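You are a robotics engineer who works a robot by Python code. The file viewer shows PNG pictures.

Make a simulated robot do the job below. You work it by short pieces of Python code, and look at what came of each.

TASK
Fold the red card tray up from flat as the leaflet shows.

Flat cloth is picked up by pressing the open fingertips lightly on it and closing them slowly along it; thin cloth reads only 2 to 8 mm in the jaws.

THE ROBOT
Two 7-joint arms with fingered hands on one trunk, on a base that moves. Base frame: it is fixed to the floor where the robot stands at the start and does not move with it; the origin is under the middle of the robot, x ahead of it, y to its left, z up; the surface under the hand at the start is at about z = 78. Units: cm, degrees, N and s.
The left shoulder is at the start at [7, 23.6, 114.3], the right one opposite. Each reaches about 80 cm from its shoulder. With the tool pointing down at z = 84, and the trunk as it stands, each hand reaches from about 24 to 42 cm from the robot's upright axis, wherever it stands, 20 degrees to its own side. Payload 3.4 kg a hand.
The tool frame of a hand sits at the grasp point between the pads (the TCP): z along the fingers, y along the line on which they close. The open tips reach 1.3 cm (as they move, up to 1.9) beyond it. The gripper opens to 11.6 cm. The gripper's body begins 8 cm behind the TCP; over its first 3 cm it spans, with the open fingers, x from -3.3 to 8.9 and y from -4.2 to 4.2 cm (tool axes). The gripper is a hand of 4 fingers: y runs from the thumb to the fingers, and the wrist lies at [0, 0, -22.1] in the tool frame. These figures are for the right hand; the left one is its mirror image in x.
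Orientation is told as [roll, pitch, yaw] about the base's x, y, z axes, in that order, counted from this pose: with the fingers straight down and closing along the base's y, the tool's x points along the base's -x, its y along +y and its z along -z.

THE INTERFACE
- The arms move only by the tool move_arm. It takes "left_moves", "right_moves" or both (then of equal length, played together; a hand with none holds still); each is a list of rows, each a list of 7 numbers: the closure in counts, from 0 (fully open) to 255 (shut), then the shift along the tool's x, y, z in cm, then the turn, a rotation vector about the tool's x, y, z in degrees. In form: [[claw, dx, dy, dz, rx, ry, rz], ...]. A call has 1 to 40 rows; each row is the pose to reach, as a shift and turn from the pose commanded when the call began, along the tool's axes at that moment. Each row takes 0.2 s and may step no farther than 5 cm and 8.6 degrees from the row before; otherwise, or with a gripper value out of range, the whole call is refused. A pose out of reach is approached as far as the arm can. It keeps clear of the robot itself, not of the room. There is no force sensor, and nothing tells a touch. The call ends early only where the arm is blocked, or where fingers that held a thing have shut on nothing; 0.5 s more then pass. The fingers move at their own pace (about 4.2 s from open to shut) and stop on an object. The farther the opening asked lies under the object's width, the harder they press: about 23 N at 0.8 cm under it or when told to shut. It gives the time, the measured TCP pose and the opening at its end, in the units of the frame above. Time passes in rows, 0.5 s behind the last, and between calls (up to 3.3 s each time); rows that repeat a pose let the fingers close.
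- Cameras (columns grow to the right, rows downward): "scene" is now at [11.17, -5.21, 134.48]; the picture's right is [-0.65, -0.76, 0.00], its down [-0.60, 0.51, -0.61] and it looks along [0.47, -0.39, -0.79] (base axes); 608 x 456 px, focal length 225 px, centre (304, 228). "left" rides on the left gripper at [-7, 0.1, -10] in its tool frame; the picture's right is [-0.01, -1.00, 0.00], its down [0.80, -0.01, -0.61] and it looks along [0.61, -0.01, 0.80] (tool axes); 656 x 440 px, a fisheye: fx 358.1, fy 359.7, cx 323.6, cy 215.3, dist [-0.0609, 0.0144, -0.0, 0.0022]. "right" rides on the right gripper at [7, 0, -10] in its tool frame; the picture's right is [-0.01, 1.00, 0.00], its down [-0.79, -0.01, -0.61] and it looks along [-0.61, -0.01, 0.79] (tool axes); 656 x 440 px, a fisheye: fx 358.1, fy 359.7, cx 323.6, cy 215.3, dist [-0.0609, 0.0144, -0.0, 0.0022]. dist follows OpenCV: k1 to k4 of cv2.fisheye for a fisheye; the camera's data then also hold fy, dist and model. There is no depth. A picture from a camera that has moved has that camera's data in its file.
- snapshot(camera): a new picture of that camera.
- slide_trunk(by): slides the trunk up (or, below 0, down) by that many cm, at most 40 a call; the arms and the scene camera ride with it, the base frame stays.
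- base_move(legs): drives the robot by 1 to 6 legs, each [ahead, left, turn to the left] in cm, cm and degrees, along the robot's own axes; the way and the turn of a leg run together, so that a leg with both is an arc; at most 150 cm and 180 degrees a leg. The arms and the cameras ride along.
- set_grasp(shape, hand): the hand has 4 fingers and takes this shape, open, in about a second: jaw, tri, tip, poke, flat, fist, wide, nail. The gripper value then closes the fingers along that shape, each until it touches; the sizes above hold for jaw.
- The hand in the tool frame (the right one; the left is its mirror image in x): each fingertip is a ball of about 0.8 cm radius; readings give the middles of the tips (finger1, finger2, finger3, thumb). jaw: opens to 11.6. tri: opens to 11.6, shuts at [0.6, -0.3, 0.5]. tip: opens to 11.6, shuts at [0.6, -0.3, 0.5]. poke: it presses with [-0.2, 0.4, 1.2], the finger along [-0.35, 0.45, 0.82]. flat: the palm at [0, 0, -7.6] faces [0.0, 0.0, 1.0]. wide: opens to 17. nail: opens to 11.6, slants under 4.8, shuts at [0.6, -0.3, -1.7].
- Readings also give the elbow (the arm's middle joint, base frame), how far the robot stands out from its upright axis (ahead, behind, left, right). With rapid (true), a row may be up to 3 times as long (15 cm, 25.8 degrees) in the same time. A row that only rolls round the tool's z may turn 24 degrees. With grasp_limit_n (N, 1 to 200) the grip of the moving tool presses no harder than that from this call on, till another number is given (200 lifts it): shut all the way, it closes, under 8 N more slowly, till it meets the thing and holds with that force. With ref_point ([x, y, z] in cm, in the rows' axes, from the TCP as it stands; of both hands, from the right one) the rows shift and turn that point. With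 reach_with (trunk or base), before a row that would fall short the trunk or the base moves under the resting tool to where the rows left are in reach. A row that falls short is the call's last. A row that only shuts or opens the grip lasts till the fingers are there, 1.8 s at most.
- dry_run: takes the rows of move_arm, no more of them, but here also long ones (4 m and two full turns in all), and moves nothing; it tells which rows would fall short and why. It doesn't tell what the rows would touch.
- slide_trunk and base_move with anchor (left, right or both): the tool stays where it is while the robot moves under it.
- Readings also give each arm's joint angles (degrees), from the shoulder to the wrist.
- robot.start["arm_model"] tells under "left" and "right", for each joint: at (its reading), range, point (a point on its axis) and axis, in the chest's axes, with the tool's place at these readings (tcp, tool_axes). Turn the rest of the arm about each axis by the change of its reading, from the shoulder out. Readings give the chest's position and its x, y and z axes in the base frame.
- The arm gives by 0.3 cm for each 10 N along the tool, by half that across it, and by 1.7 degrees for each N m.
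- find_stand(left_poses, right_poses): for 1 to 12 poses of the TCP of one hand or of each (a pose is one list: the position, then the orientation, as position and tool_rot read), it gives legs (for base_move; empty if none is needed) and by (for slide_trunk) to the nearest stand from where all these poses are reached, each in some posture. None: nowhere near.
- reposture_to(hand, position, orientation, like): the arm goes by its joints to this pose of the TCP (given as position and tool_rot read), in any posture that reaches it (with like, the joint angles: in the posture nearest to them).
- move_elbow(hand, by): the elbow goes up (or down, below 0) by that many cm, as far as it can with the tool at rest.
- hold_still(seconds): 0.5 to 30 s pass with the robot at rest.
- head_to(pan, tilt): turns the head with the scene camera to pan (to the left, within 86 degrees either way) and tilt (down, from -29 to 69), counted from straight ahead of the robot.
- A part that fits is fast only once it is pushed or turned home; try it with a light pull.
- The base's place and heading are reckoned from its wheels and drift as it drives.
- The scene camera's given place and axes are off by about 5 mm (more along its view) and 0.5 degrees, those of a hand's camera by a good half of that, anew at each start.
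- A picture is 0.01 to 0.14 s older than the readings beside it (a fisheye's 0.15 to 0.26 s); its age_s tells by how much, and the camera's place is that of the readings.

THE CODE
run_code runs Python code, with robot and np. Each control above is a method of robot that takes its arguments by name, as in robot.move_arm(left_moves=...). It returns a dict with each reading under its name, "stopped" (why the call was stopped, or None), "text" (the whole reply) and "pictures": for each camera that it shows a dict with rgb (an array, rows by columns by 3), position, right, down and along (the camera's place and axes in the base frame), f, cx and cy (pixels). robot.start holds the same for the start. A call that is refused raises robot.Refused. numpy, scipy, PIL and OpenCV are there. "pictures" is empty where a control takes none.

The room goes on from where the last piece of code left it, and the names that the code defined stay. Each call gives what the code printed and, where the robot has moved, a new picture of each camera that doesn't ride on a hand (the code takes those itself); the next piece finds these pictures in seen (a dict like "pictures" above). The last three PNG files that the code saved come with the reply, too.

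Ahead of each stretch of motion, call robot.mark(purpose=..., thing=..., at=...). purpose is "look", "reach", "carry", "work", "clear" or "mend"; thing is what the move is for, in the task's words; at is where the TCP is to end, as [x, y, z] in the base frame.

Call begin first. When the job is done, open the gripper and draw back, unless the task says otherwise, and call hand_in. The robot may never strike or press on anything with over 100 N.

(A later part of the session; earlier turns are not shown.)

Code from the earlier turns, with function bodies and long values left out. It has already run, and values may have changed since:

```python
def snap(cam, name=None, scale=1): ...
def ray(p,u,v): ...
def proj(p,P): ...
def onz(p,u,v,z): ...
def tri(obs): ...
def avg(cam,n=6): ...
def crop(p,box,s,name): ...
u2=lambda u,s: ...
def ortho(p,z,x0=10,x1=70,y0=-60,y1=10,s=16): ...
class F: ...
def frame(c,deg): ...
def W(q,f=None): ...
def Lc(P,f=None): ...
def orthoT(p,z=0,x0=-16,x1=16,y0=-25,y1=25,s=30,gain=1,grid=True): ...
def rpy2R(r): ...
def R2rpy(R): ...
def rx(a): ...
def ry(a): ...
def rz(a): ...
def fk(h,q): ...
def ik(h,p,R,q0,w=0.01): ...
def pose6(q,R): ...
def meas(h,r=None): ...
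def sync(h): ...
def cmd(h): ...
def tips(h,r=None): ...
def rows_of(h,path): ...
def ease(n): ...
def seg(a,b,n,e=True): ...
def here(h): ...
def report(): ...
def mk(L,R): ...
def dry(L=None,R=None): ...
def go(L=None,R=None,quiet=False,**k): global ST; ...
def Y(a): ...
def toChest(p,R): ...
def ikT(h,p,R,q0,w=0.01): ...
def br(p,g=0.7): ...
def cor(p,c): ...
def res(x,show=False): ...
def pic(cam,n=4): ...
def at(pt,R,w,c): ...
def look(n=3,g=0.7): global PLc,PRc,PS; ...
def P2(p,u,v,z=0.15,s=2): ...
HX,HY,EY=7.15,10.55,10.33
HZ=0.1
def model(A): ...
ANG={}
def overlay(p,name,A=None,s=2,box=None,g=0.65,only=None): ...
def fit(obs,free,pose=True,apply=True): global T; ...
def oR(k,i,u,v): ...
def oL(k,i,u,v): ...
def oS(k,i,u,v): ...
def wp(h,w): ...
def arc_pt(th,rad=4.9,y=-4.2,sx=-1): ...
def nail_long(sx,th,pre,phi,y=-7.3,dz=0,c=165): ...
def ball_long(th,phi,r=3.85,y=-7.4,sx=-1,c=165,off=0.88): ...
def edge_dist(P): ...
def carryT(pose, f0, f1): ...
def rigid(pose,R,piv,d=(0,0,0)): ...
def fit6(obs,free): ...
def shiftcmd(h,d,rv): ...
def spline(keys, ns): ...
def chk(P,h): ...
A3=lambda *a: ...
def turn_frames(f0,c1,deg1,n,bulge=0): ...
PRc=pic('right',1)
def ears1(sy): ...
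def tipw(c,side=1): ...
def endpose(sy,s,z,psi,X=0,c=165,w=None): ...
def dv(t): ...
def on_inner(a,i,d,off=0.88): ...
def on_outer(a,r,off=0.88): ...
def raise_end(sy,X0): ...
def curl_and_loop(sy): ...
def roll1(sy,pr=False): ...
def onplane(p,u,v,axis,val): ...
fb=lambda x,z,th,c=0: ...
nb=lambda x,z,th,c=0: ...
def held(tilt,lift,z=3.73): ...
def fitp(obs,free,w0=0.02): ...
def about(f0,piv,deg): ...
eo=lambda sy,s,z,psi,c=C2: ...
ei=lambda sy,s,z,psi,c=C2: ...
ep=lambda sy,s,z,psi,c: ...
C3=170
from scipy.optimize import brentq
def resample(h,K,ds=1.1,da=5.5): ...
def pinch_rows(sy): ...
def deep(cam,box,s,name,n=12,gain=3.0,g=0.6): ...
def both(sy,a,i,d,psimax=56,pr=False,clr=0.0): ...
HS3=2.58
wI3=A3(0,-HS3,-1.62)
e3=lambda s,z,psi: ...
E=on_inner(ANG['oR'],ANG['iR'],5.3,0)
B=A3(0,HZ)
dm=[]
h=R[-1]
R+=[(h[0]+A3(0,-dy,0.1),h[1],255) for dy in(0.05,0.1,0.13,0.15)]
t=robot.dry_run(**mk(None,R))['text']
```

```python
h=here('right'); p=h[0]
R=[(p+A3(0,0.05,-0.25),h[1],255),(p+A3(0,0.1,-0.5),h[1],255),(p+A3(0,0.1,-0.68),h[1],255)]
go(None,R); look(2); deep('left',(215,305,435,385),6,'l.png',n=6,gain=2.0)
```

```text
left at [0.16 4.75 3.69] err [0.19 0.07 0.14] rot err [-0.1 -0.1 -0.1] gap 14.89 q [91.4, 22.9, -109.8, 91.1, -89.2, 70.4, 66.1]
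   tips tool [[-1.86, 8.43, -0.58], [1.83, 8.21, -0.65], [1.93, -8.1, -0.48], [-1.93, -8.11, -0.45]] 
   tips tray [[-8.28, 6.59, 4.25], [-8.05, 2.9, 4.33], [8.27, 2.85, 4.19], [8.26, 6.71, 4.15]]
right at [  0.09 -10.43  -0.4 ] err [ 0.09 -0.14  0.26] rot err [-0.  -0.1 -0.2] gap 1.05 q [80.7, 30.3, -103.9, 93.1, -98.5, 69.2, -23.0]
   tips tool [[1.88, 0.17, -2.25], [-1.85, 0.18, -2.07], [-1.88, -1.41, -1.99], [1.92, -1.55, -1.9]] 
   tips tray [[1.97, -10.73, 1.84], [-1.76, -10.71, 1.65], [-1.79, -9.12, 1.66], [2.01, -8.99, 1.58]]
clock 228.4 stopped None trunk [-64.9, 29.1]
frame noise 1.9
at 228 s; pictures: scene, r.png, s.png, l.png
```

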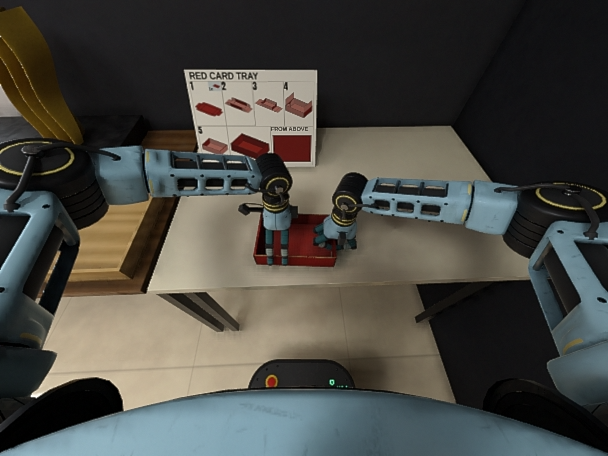

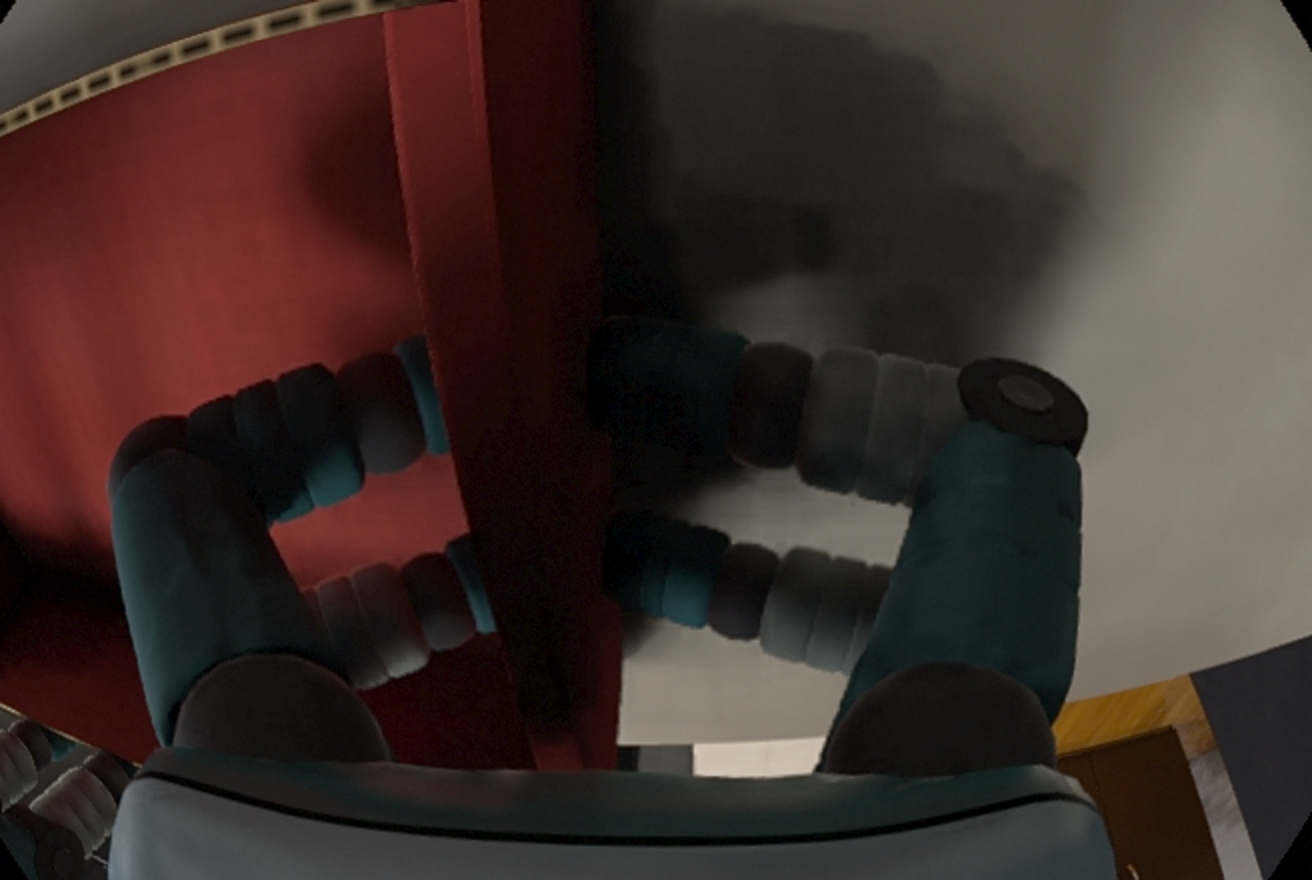

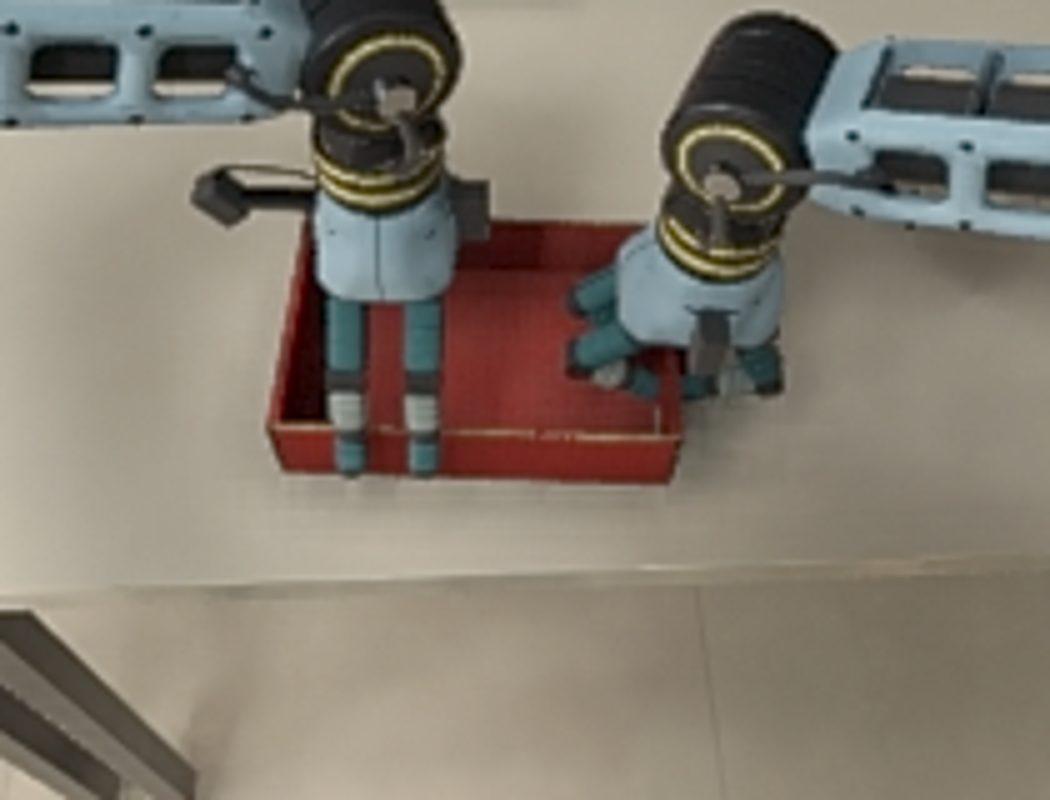

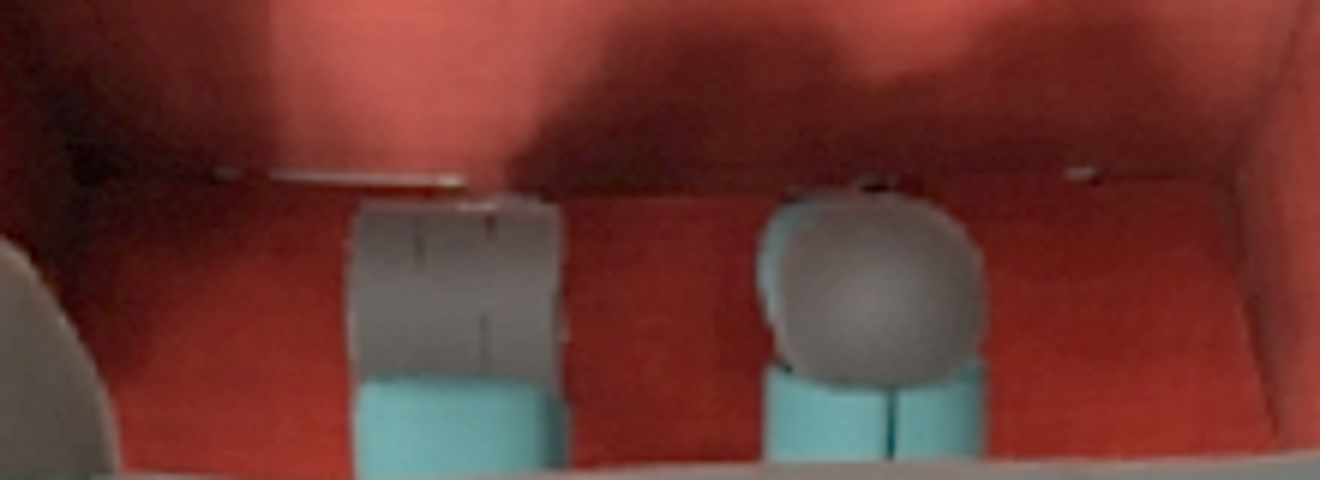

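```python
pts=np.array([P2(PRc,u,v,5.4,2) for u,v in[(388,60),(482,60),(440,380),(510,380)]]); print(pts); yc=pts[:,1].mean(); print(yc)
h=here('right'); p=h[0]
R=[(p+A3(0,0.1,0.25),h[1],210),(p+A3(0,0.3,0.4),h[1],210),(p+A3(0,0.45,0.7),h[1],210)]
R+=seg(R[-1],(A3(0,yc,5.3),Y(180),210),5)
chk(R,'right')
go(None,R); look(2); deep('left',(215,305,435,385),6,'l.png',n=6,gain=2.0)
```

```text
[[  6.75  -9.74   5.4 ]
 [  6.67 -10.33   5.4 ]
 [  4.42  -9.76   5.4 ]
 [  4.43 -10.29   5.4 ]]
-10.03
right 8 max step 1.31 0.7
left at [0.16 4.74 3.72] err [0.18 0.06 0.17] rot err [-0.1 -0.1 -0.1] gap 15.0 q [91.4, 22.7, -109.8, 91.0, -89.1, 70.5, 66.1]
   tips tool [[-1.86, 8.43, -0.58], [1.83, 8.21, -0.65], [1.93, -8.1, -0.48], [-1.91, -8.26, -0.52]] 
   tips tray [[-8.28, 6.58, 4.28], [-8.05, 2.89, 4.36], [8.26, 2.83, 4.22], [8.41, 6.67, 4.25]]
right at [-0.1  -9.87  5.21] err [-0.1   0.16 -0.09] rot err [ 0.2 -0.3  0.1] gap 2.01 q [86.6, 29.8, -101.1, 96.4, -94.8, 77.4, -20.6]
   tips tool [[1.87, 1.81, -1.78], [-1.92, 1.76, -1.78], [-1.89, -1.79, -1.78], [1.85, -1.79, -1.69]] 
   tips tray [[1.77, -11.68, 6.99], [-2.02, -11.64, 6.97], [-2.0, -8.09, 6.99], [1.74, -8.08, 6.92]]
clock 231.3 stopped None trunk [-64.9, 29.1]
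frame noise 1.12
at 231 s; pictures: scene, r.png, s.png, l.png
```

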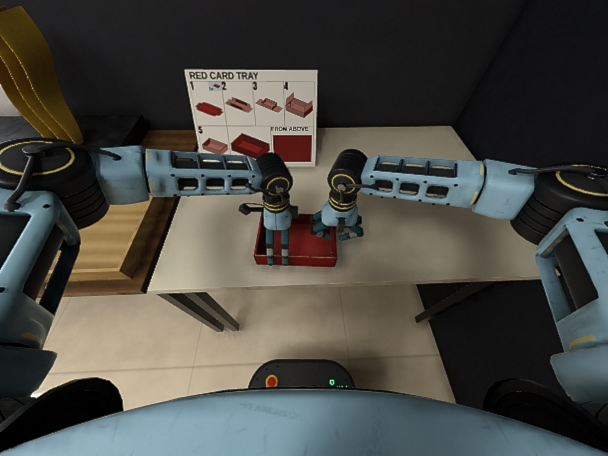

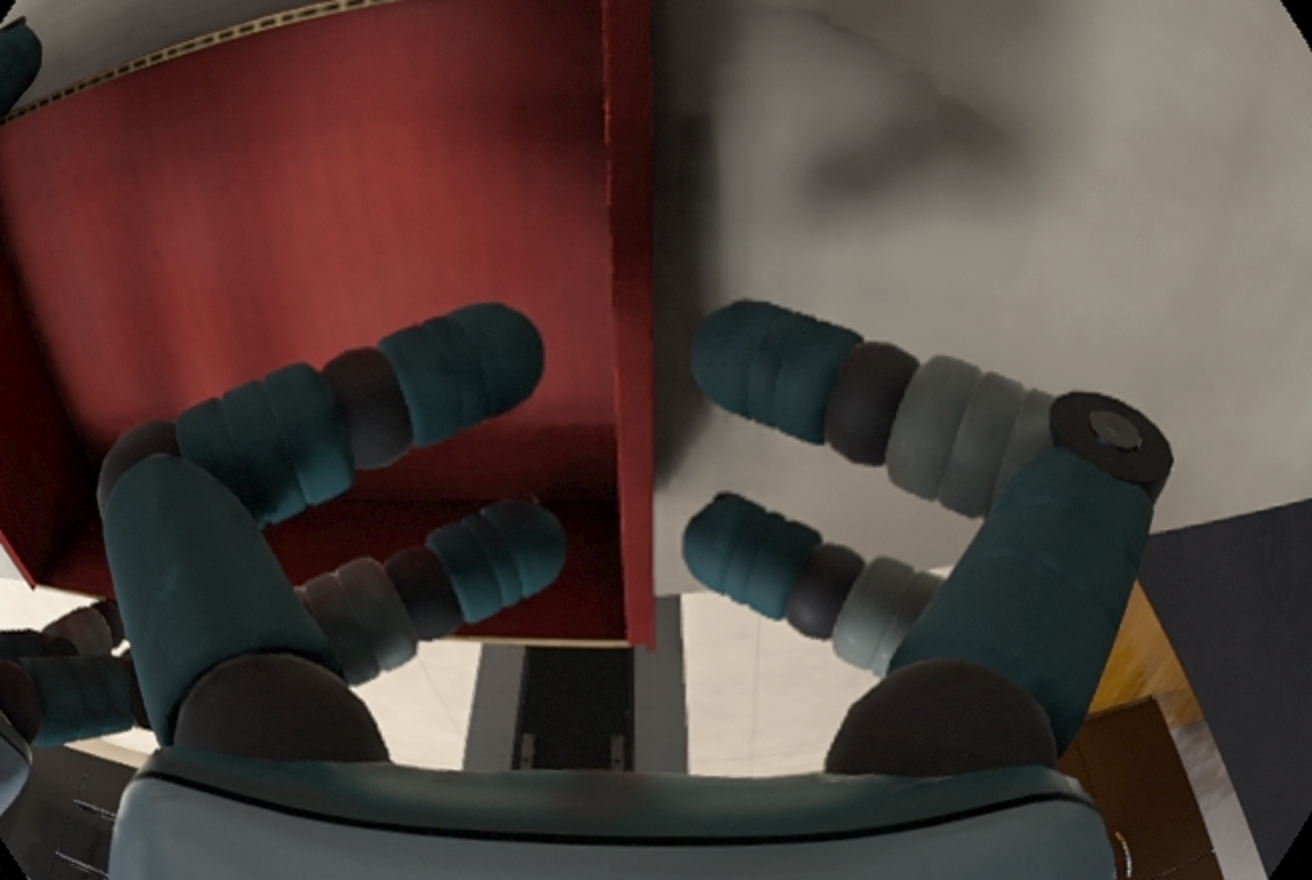

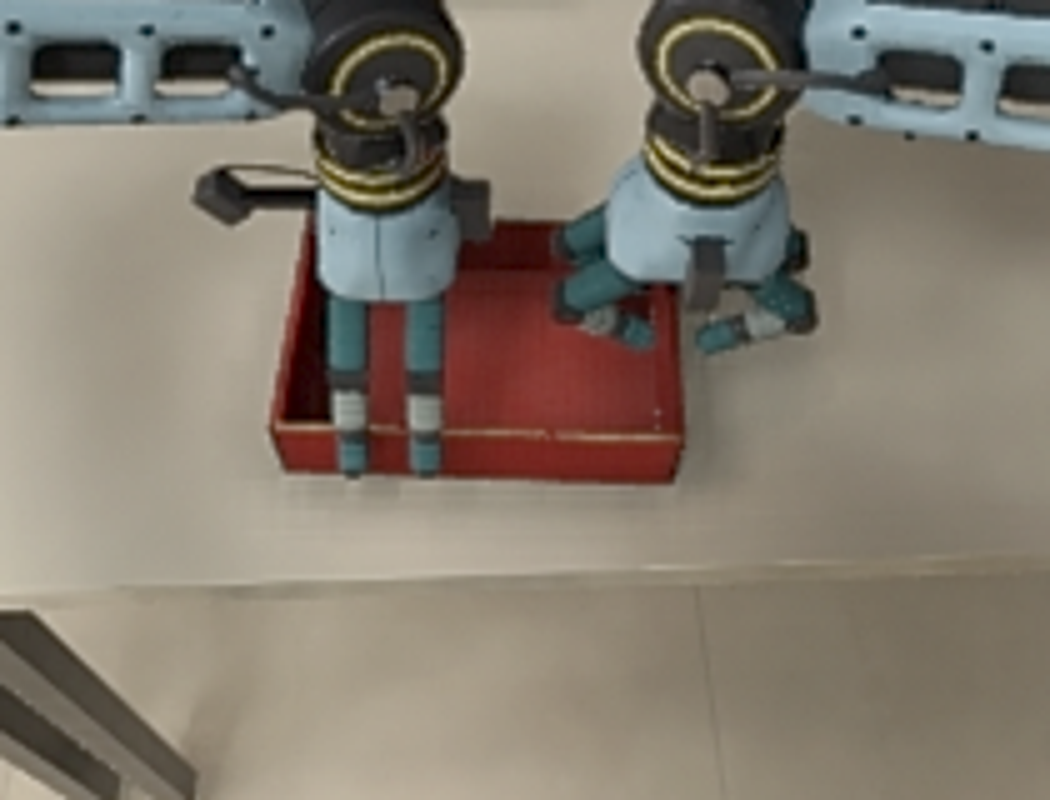

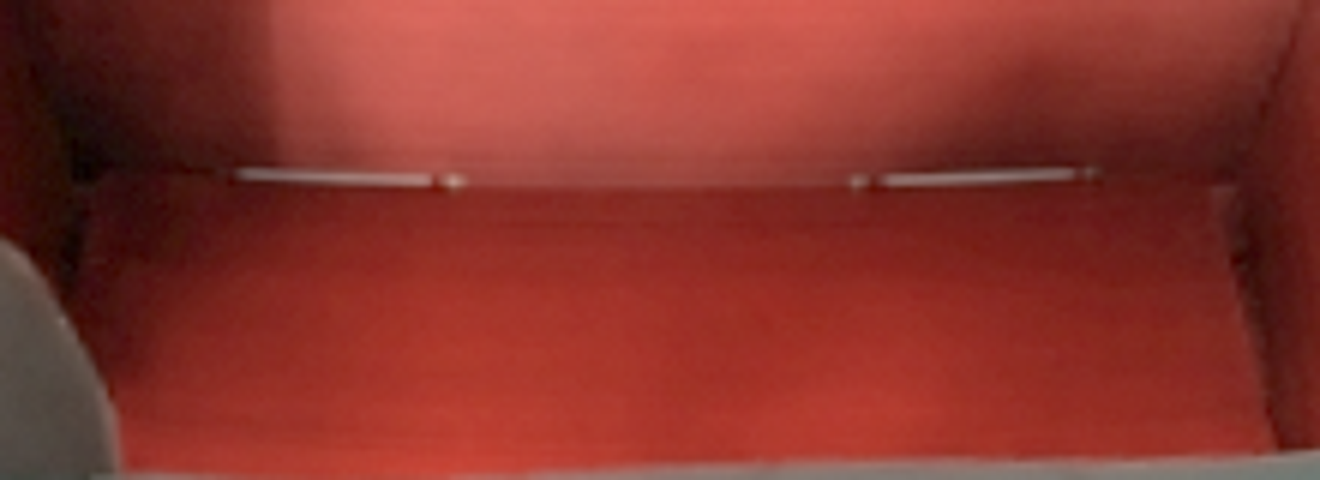

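```python
pts=np.array([P2(PRc,u,v,5.4,2) for u,v in[(612,300),(654,300),(619,520),(654,520)]]); print(pts); yc=pts[:,1].mean(); print(yc)
R=[(A3(0.05,yc-0.03,z),Y(180),255) for z in(5.3,5.25,5.15,5.0,4.8,4.5,4.2,3.9,3.65,3.55)]
robot.mark(purpose='work',thing='top of the right end wall of the red card tray',at=[float(x) for x in W(R[-1][0])])
go(None,R,grasp_limit_n=10); look(2); deep('left',(215,305,435,385),6,'l.png',n=6,gain=2.0)
```

```text
[[  2.09  -9.71   5.4 ]
 [  2.08 -10.36   5.4 ]
 [ -2.6   -9.66   5.4 ]
 [ -2.61 -10.34   5.4 ]]
-10.0175
left at [0.13 4.73 3.71] err [0.15 0.05 0.16] rot err [-0.2 -0.1 -0.1] gap 14.78 q [91.2, 22.6, -109.8, 90.6, -89.1, 70.4, 66.0]
   tips tool [[-1.86, 8.43, -0.58], [1.83, 8.21, -0.65], [1.93, -8.1, -0.48], [-1.81, -8.12, -0.54]] 
   tips tray [[-8.31, 6.57, 4.27], [-8.08, 2.88, 4.35], [8.23, 2.82, 4.21], [8.24, 6.56, 4.26]]
right at [ 0.04 -9.99  4.28] err [-0.01  0.05  0.73] rot err [ 0.2 -0.5  0.1] gap 0.02 q [85.4, 29.5, -101.6, 95.4, -95.7, 76.3, -21.2]
   tips tool [[2.02, 0.63, -1.84], [-1.89, 0.6, -1.81], [-1.9, -0.64, -1.82], [1.85, -0.46, -1.81]] 
   tips tray [[2.05, -10.63, 6.14], [-1.86, -10.6, 6.07], [-1.87, -9.36, 6.09], [1.88, -9.54, 6.11]]
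clock 234.1 stopped None trunk [-64.9, 29.1]
frame noise 4.26
at 234 s; pictures: scene, r.png, s.png, l.png
```

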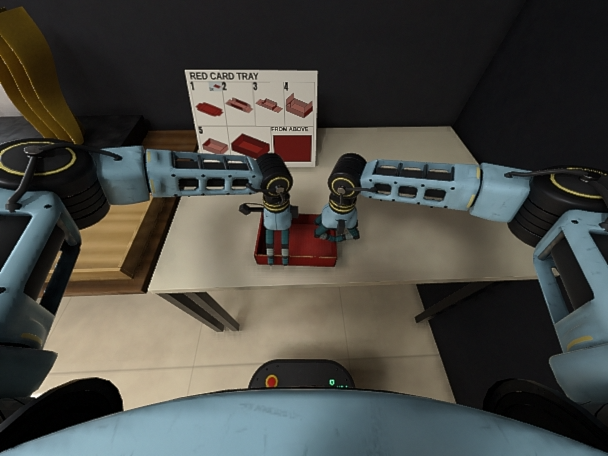

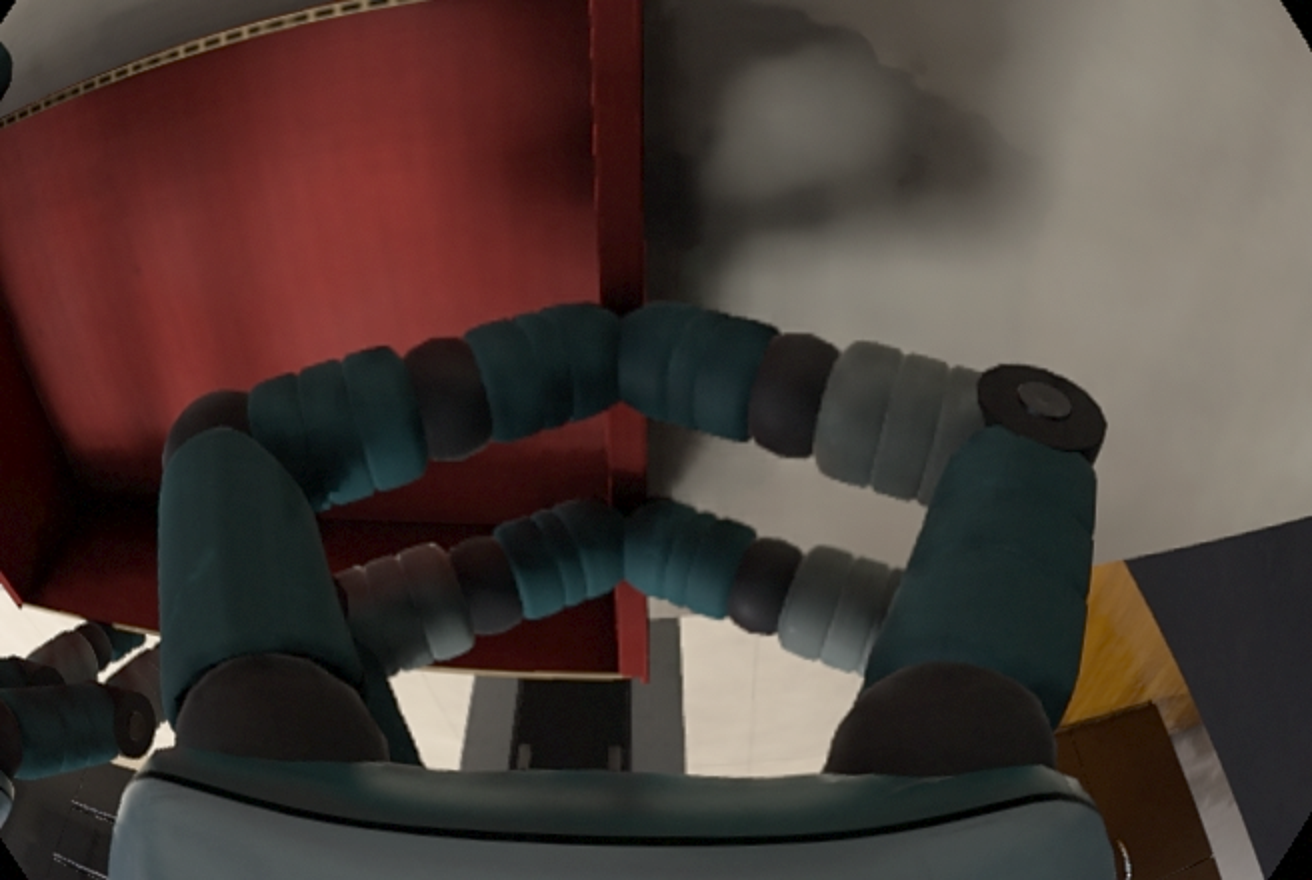

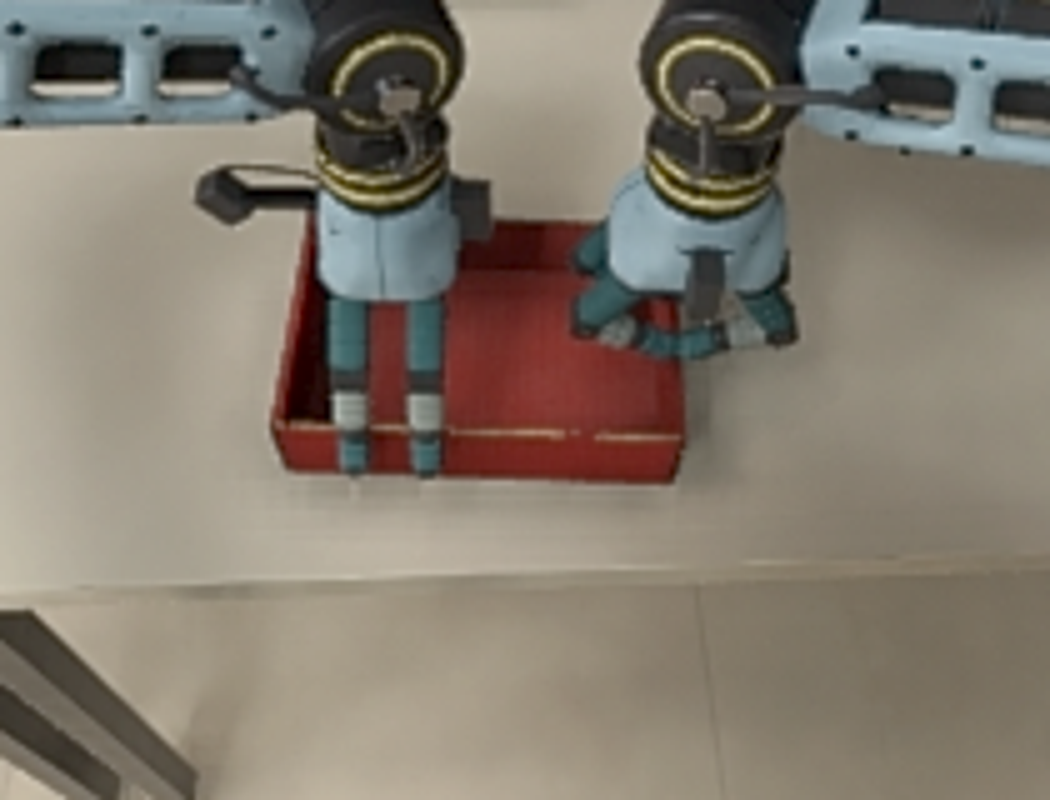

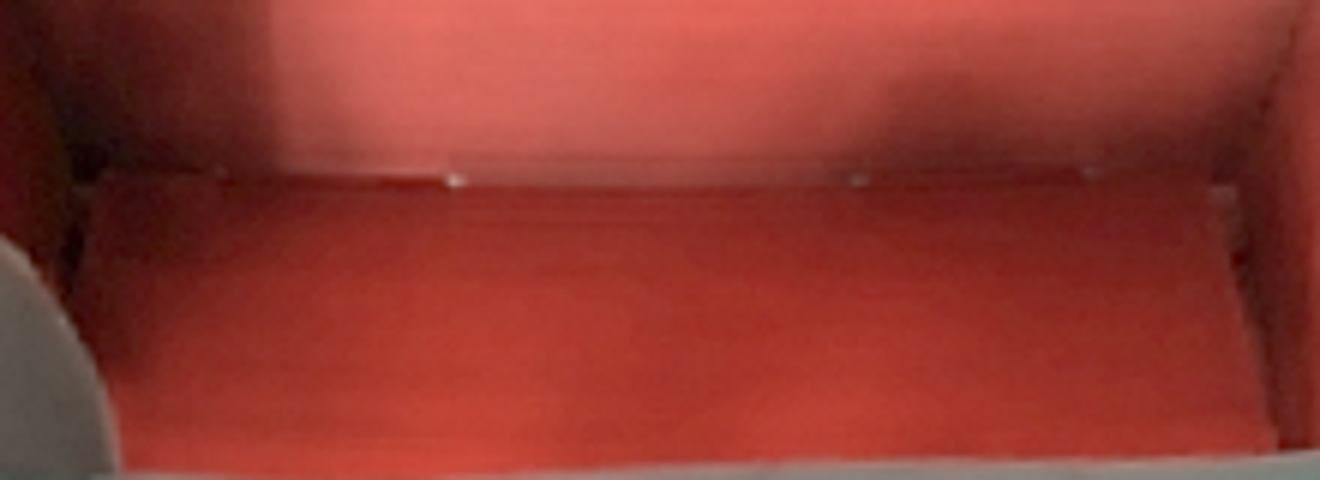

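```python
h=here('right')
R=spline([h,(A3(0,-10.2,6.2),Y(180),255),(A3(0,-11.5,9.5),rx(3)@Y(180),130)],[3,3]); chk(R,'right')
robot.mark(purpose='clear',thing='red card tray',at=[float(x) for x in W(R[-1][0])])
go(None,R); look(2); deep('left',(215,305,435,385),6,'l.png',n=6,gain=2.0)
```

```text
right 6 max step 1.52 1.4
left at [0.15 4.63 3.82] err [ 0.17 -0.05  0.27] rot err [-0.1 -0.1 -0.3] gap 14.8 q [91.4, 22.7, -109.7, 91.0, -89.1, 70.5, 66.0]
   tips tool [[-1.86, 8.43, -0.58], [1.83, 8.21, -0.65], [1.93, -8.1, -0.48], [-1.81, -8.12, -0.54]] 
   tips tray [[-8.28, 6.49, 4.38], [-8.06, 2.8, 4.46], [8.25, 2.69, 4.32], [8.27, 6.43, 4.37]]
right at [ -0.15 -11.44   9.53] err [-0.15  0.06  0.03] rot err [-0.2 -0.3 -0. ] gap 5.62 q [89.7, 35.8, -97.4, 101.5, -91.2, 79.8, -22.3]
   tips tool [[1.95, 3.47, -0.91], [-1.88, 3.59, -0.78], [-1.91, -3.47, -0.81], [1.91, -3.54, -0.9]] 
   tips tray [[1.79, -14.95, 10.28], [-2.04, -15.06, 10.12], [-2.06, -8.01, 10.5], [1.76, -7.95, 10.61]]
clock 235.8 stopped None trunk [-64.9, 29.1]
frame noise 2.69
at 236 s; pictures: scene, r.png, s.png, l.png
```

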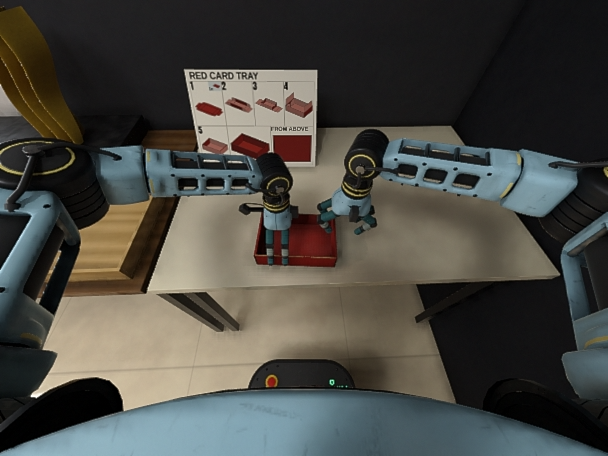

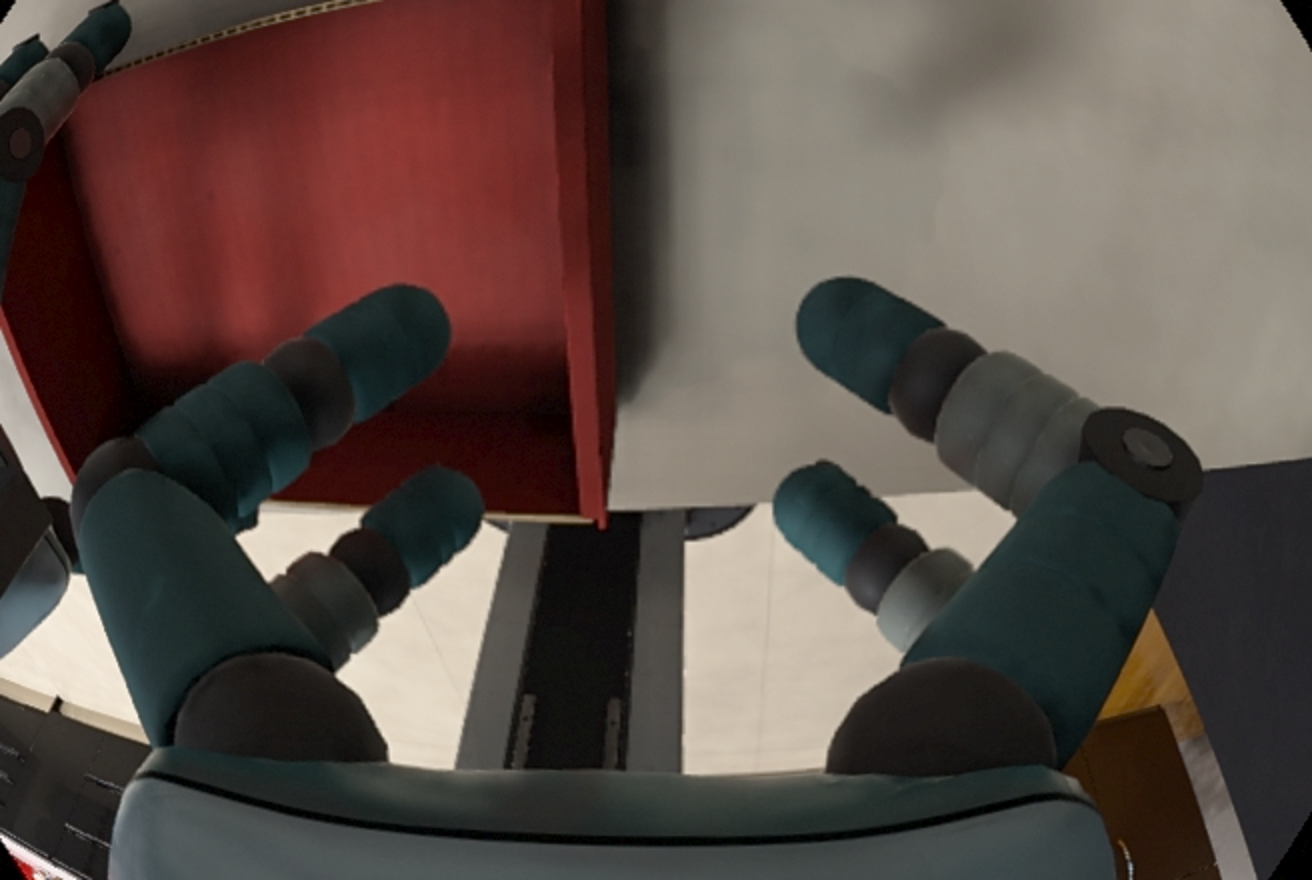

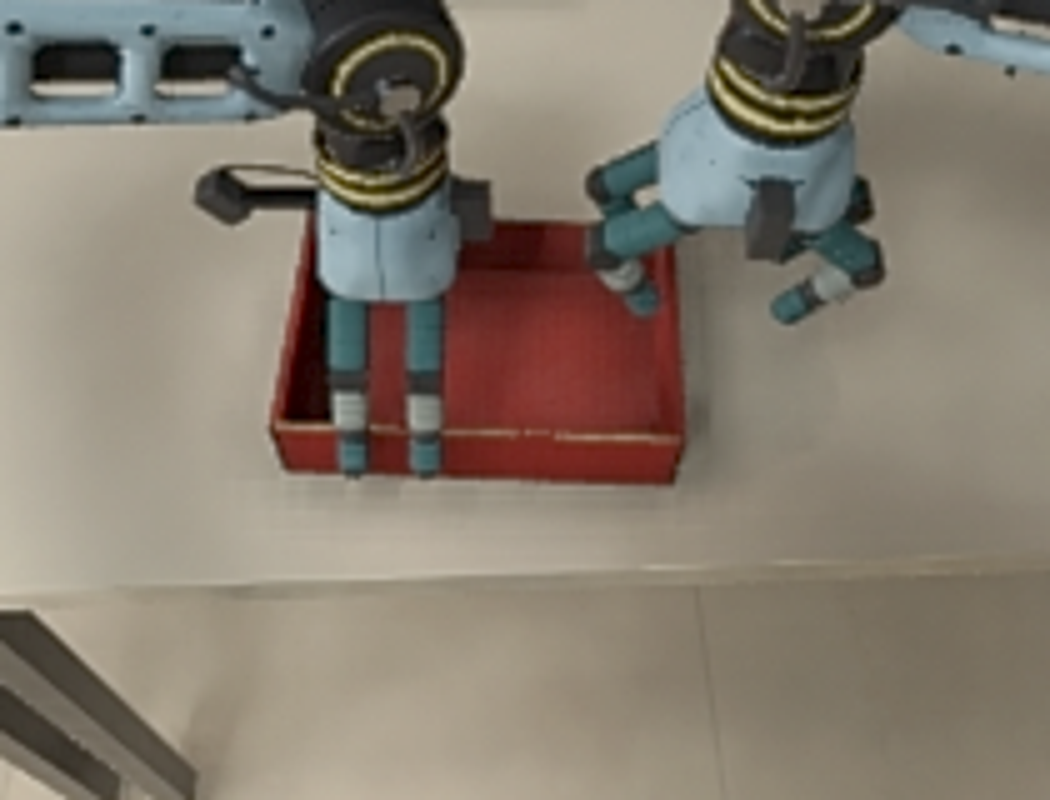

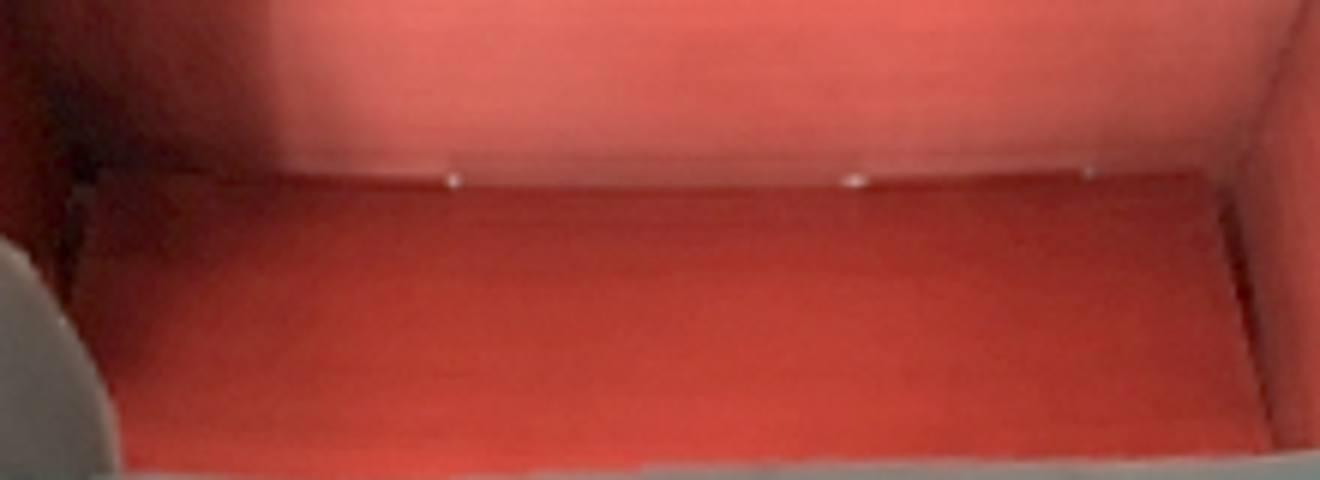

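```python
hL=here('left')
L=[(hL[0]+A3(0.05,0,.25),hL[1],0),(hL[0]+A3(0.05,0,.45),hL[1],0),(hL[0]+A3(0.05,0,.9),hL[1],0)]
L+=spline([L[-1],(A3(0,4.9,8),Y(90),0),(A3(-3,9,18),Y(90),0)],[3,6])
R=seg(here('right'),(A3(-3,-15,19),rx(10)@Y(180),0),len(L)); R=[(p[0],p[1],0) for p in R]
chk(L,'left');chk(R,'right')
t=robot.dry_run(**mk(L,R))['text']; print(t)
if t.startswith('every row is in reach'):
    robot.mark(purpose='clear',thing='red card tray',at=[float(x) for x in W(L[-1][0])])
    go(L,R); look(6)
```

```text
left 12 max step 2.54 0.1
right 12 max step 1.09 0.7
every row is in reach
left fingertips at the last pose, as now bent (base frame): [[34.6, -11.6, 96.5], [33.2, -15.2, 96.5], [48.2, -21.7, 96.4], [49.7, -18.2, 96.4]]
right fingertips at the last pose, as now bent (base frame): [[32.4, -42.8, 97.3], [28.8, -41.3, 97.2], [31.6, -34.9, 98.4], [35.1, -36.4, 98.5]]
left at [-3.07  9.01 17.9 ] err [-0.07  0.01 -0.1 ] rot err [ 0.  -0.1  0.1] gap 16.89 q [106.9, 36.4, -102.2, 106.8, -77.8, 84.0, 66.5]
   tips tool [[-1.89, 9.24, -1.16], [1.91, 9.38, -1.31], [1.9, -9.29, -1.35], [-1.91, -9.43, -1.43]] 
   tips tray [[-12.32, 10.89, 19.04], [-12.45, 7.09, 19.19], [6.22, 7.12, 19.27], [6.35, 10.93, 19.35]]
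right at [ -3.04 -14.92  19.05] err [-0.04  0.08  0.05] rot err [-0.1 -0.2 -0. ] gap 11.45 q [97.8, 50.5, -90.4, 113.5, -79.4, 84.1, -25.1]
   tips tool [[1.89, 6.59, 0.47], [-1.94, 6.6, 0.4], [-1.95, -6.65, 0.44], [1.92, -6.63, 0.44]] 
   tips tray [[-1.15, -21.33, 17.46], [-4.98, -21.35, 17.51], [-4.99, -8.29, 19.75], [-1.12, -8.32, 19.76]]
clock 239.3 stopped None trunk [-64.9, 29.1]
at 239 s; pictures: scene, r.png, l.png, s.png
```

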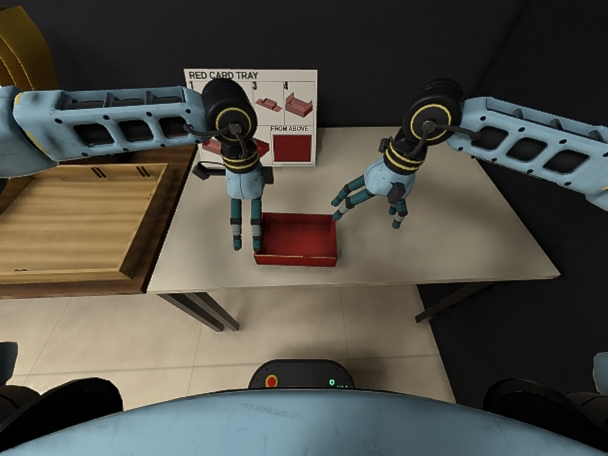

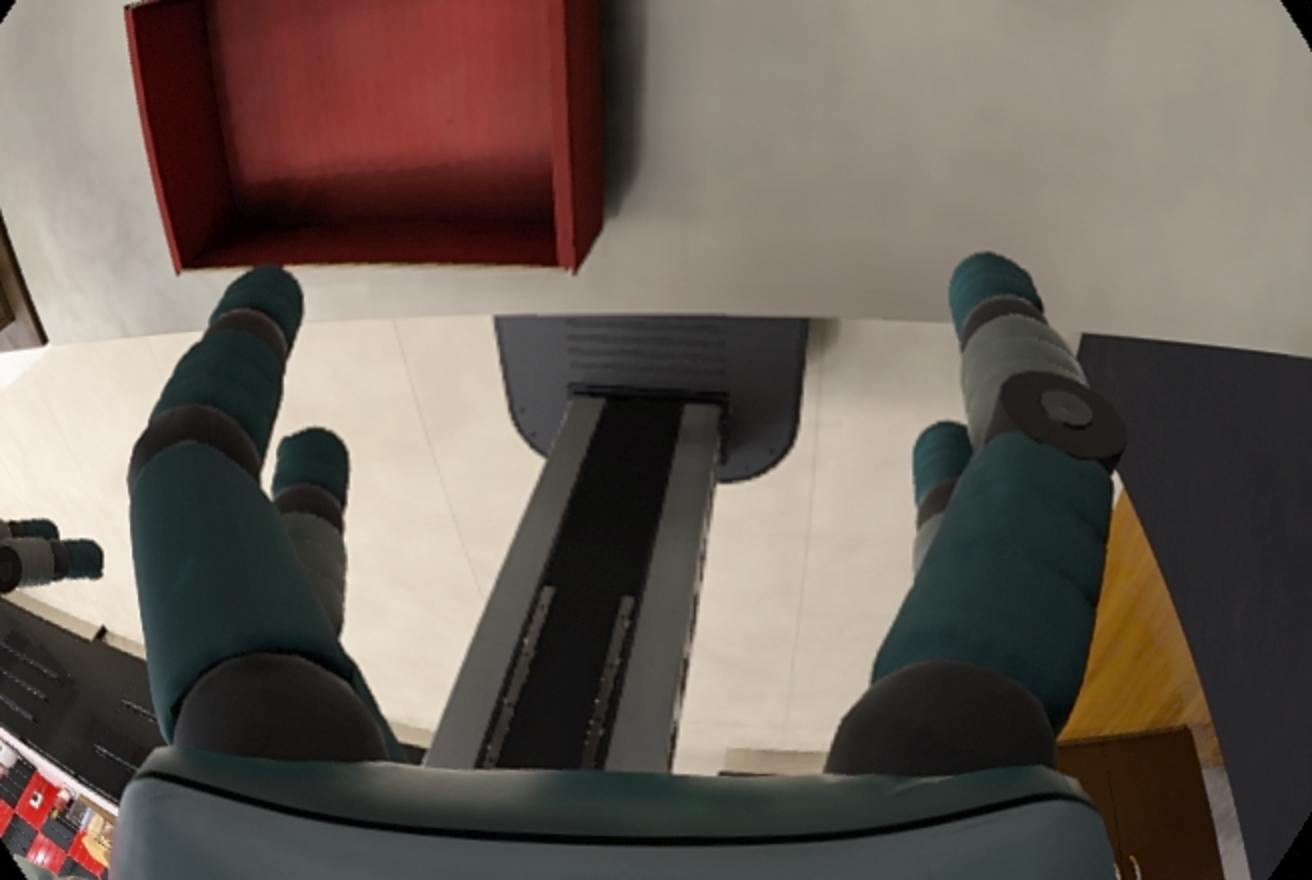

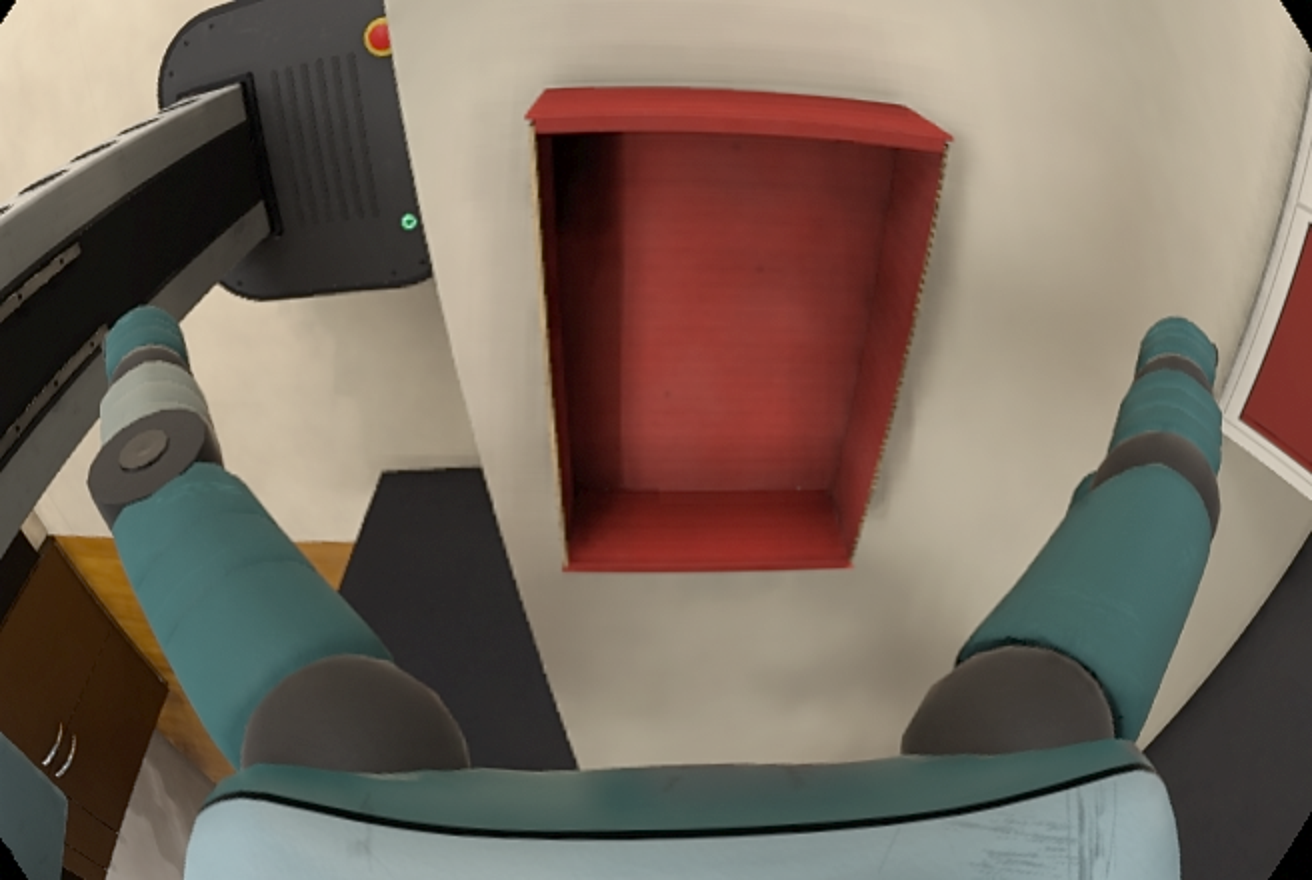

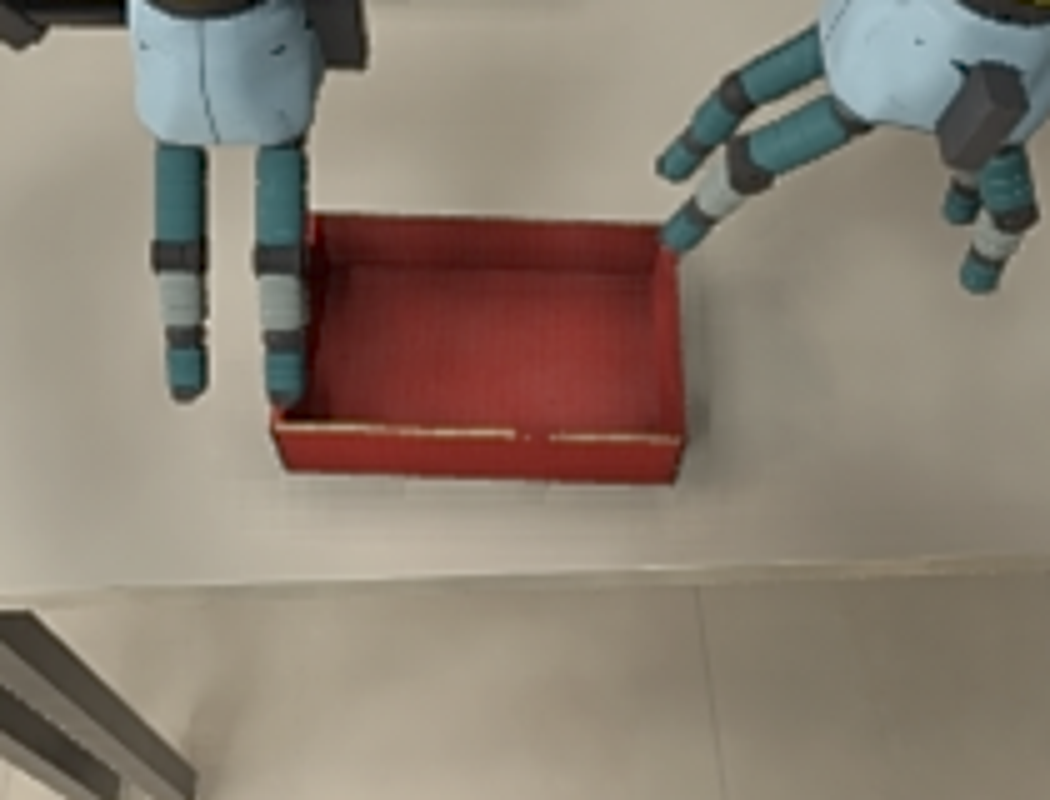

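```python
deep('right',(50,0,170,145),6,'r.png',n=8,gain=2.5); deep('left',(270,225,440,295),7,'l.png',n=8,gain=1.6)
ANG.update(wn=89,wf=89,oL=90,oR=90)
x,M=fitp([oL('wn',1,531,122),oL('wf',1,949,144),oL('wn',2,565,567),oL('wf',2,852,562),oL('oL',1,954,138),oL('oL',2,526,117),oL('oL',0,901,104),oL('oL',3,546,89),oL('oR',1,853,568),oL('oR',2,562,571),
  oS('floor',3,286,471),oS('floor',2,674,484),oS('wn',1,276,425),oS('wn',2,683,440),oS('wf',(1,2),480,218),oR('oL',2,178,274),oR('oR',2,575,275),oR('floor',2,604,225)],['wn','wf','oL','oR'])
print([round(float(edge_dist(W(q))),1) for q in M['floor']])
```

```text
frame noise 2.21
frame noise 2.92
shift [0.06 0.17 0.01] rot [-0.   0.1 -0.2] {'wn': 91.0, 'wf': 91.0, 'oL': 89.4, 'oR': 89.7} 
res [-0.3 -0.  -0.  -0.8  0.5 -0.3  0.1  0.2 -0.4 -0.   0.5 -0.1  1.5  1.
  0.5  0.4  0.3 -1.   1.2 -0.3 -0.1 -0.  -0.6  0.1 -0.8  0.1 -0.8 -0.1
  0.3  0.2  1.8  0.5  1.6  0.6  2.2]
[20.2, 18.7, 4.5, 6.0]
at 239 s; pictures: r.png, l.png
```

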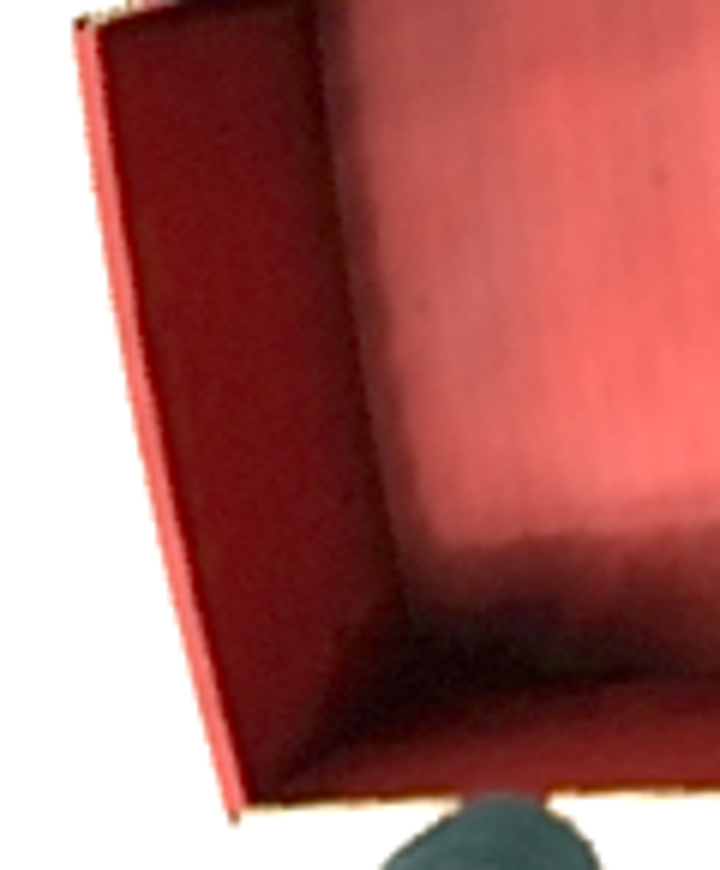

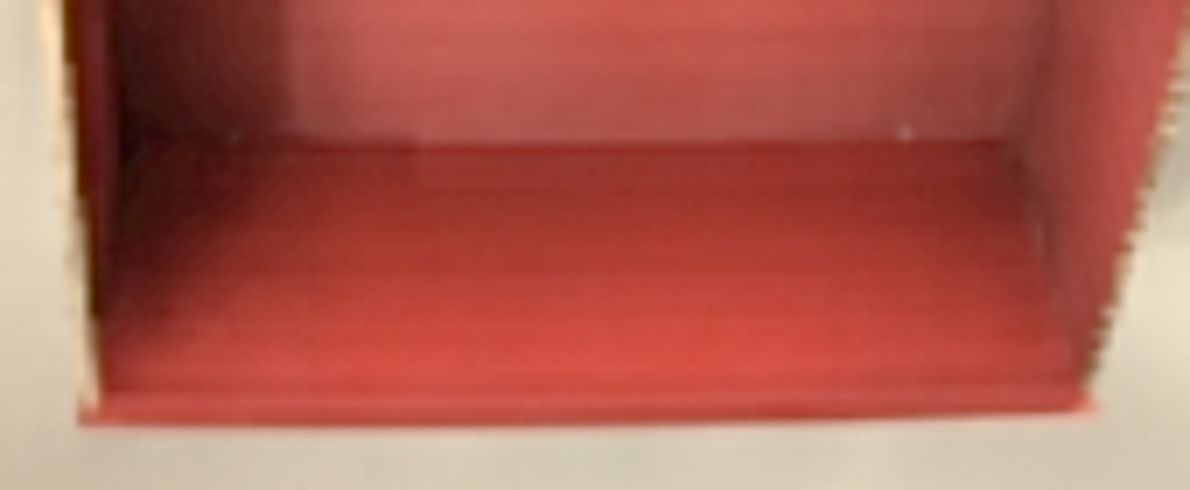

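Request:
hand_in()

```text
Handed in.
```

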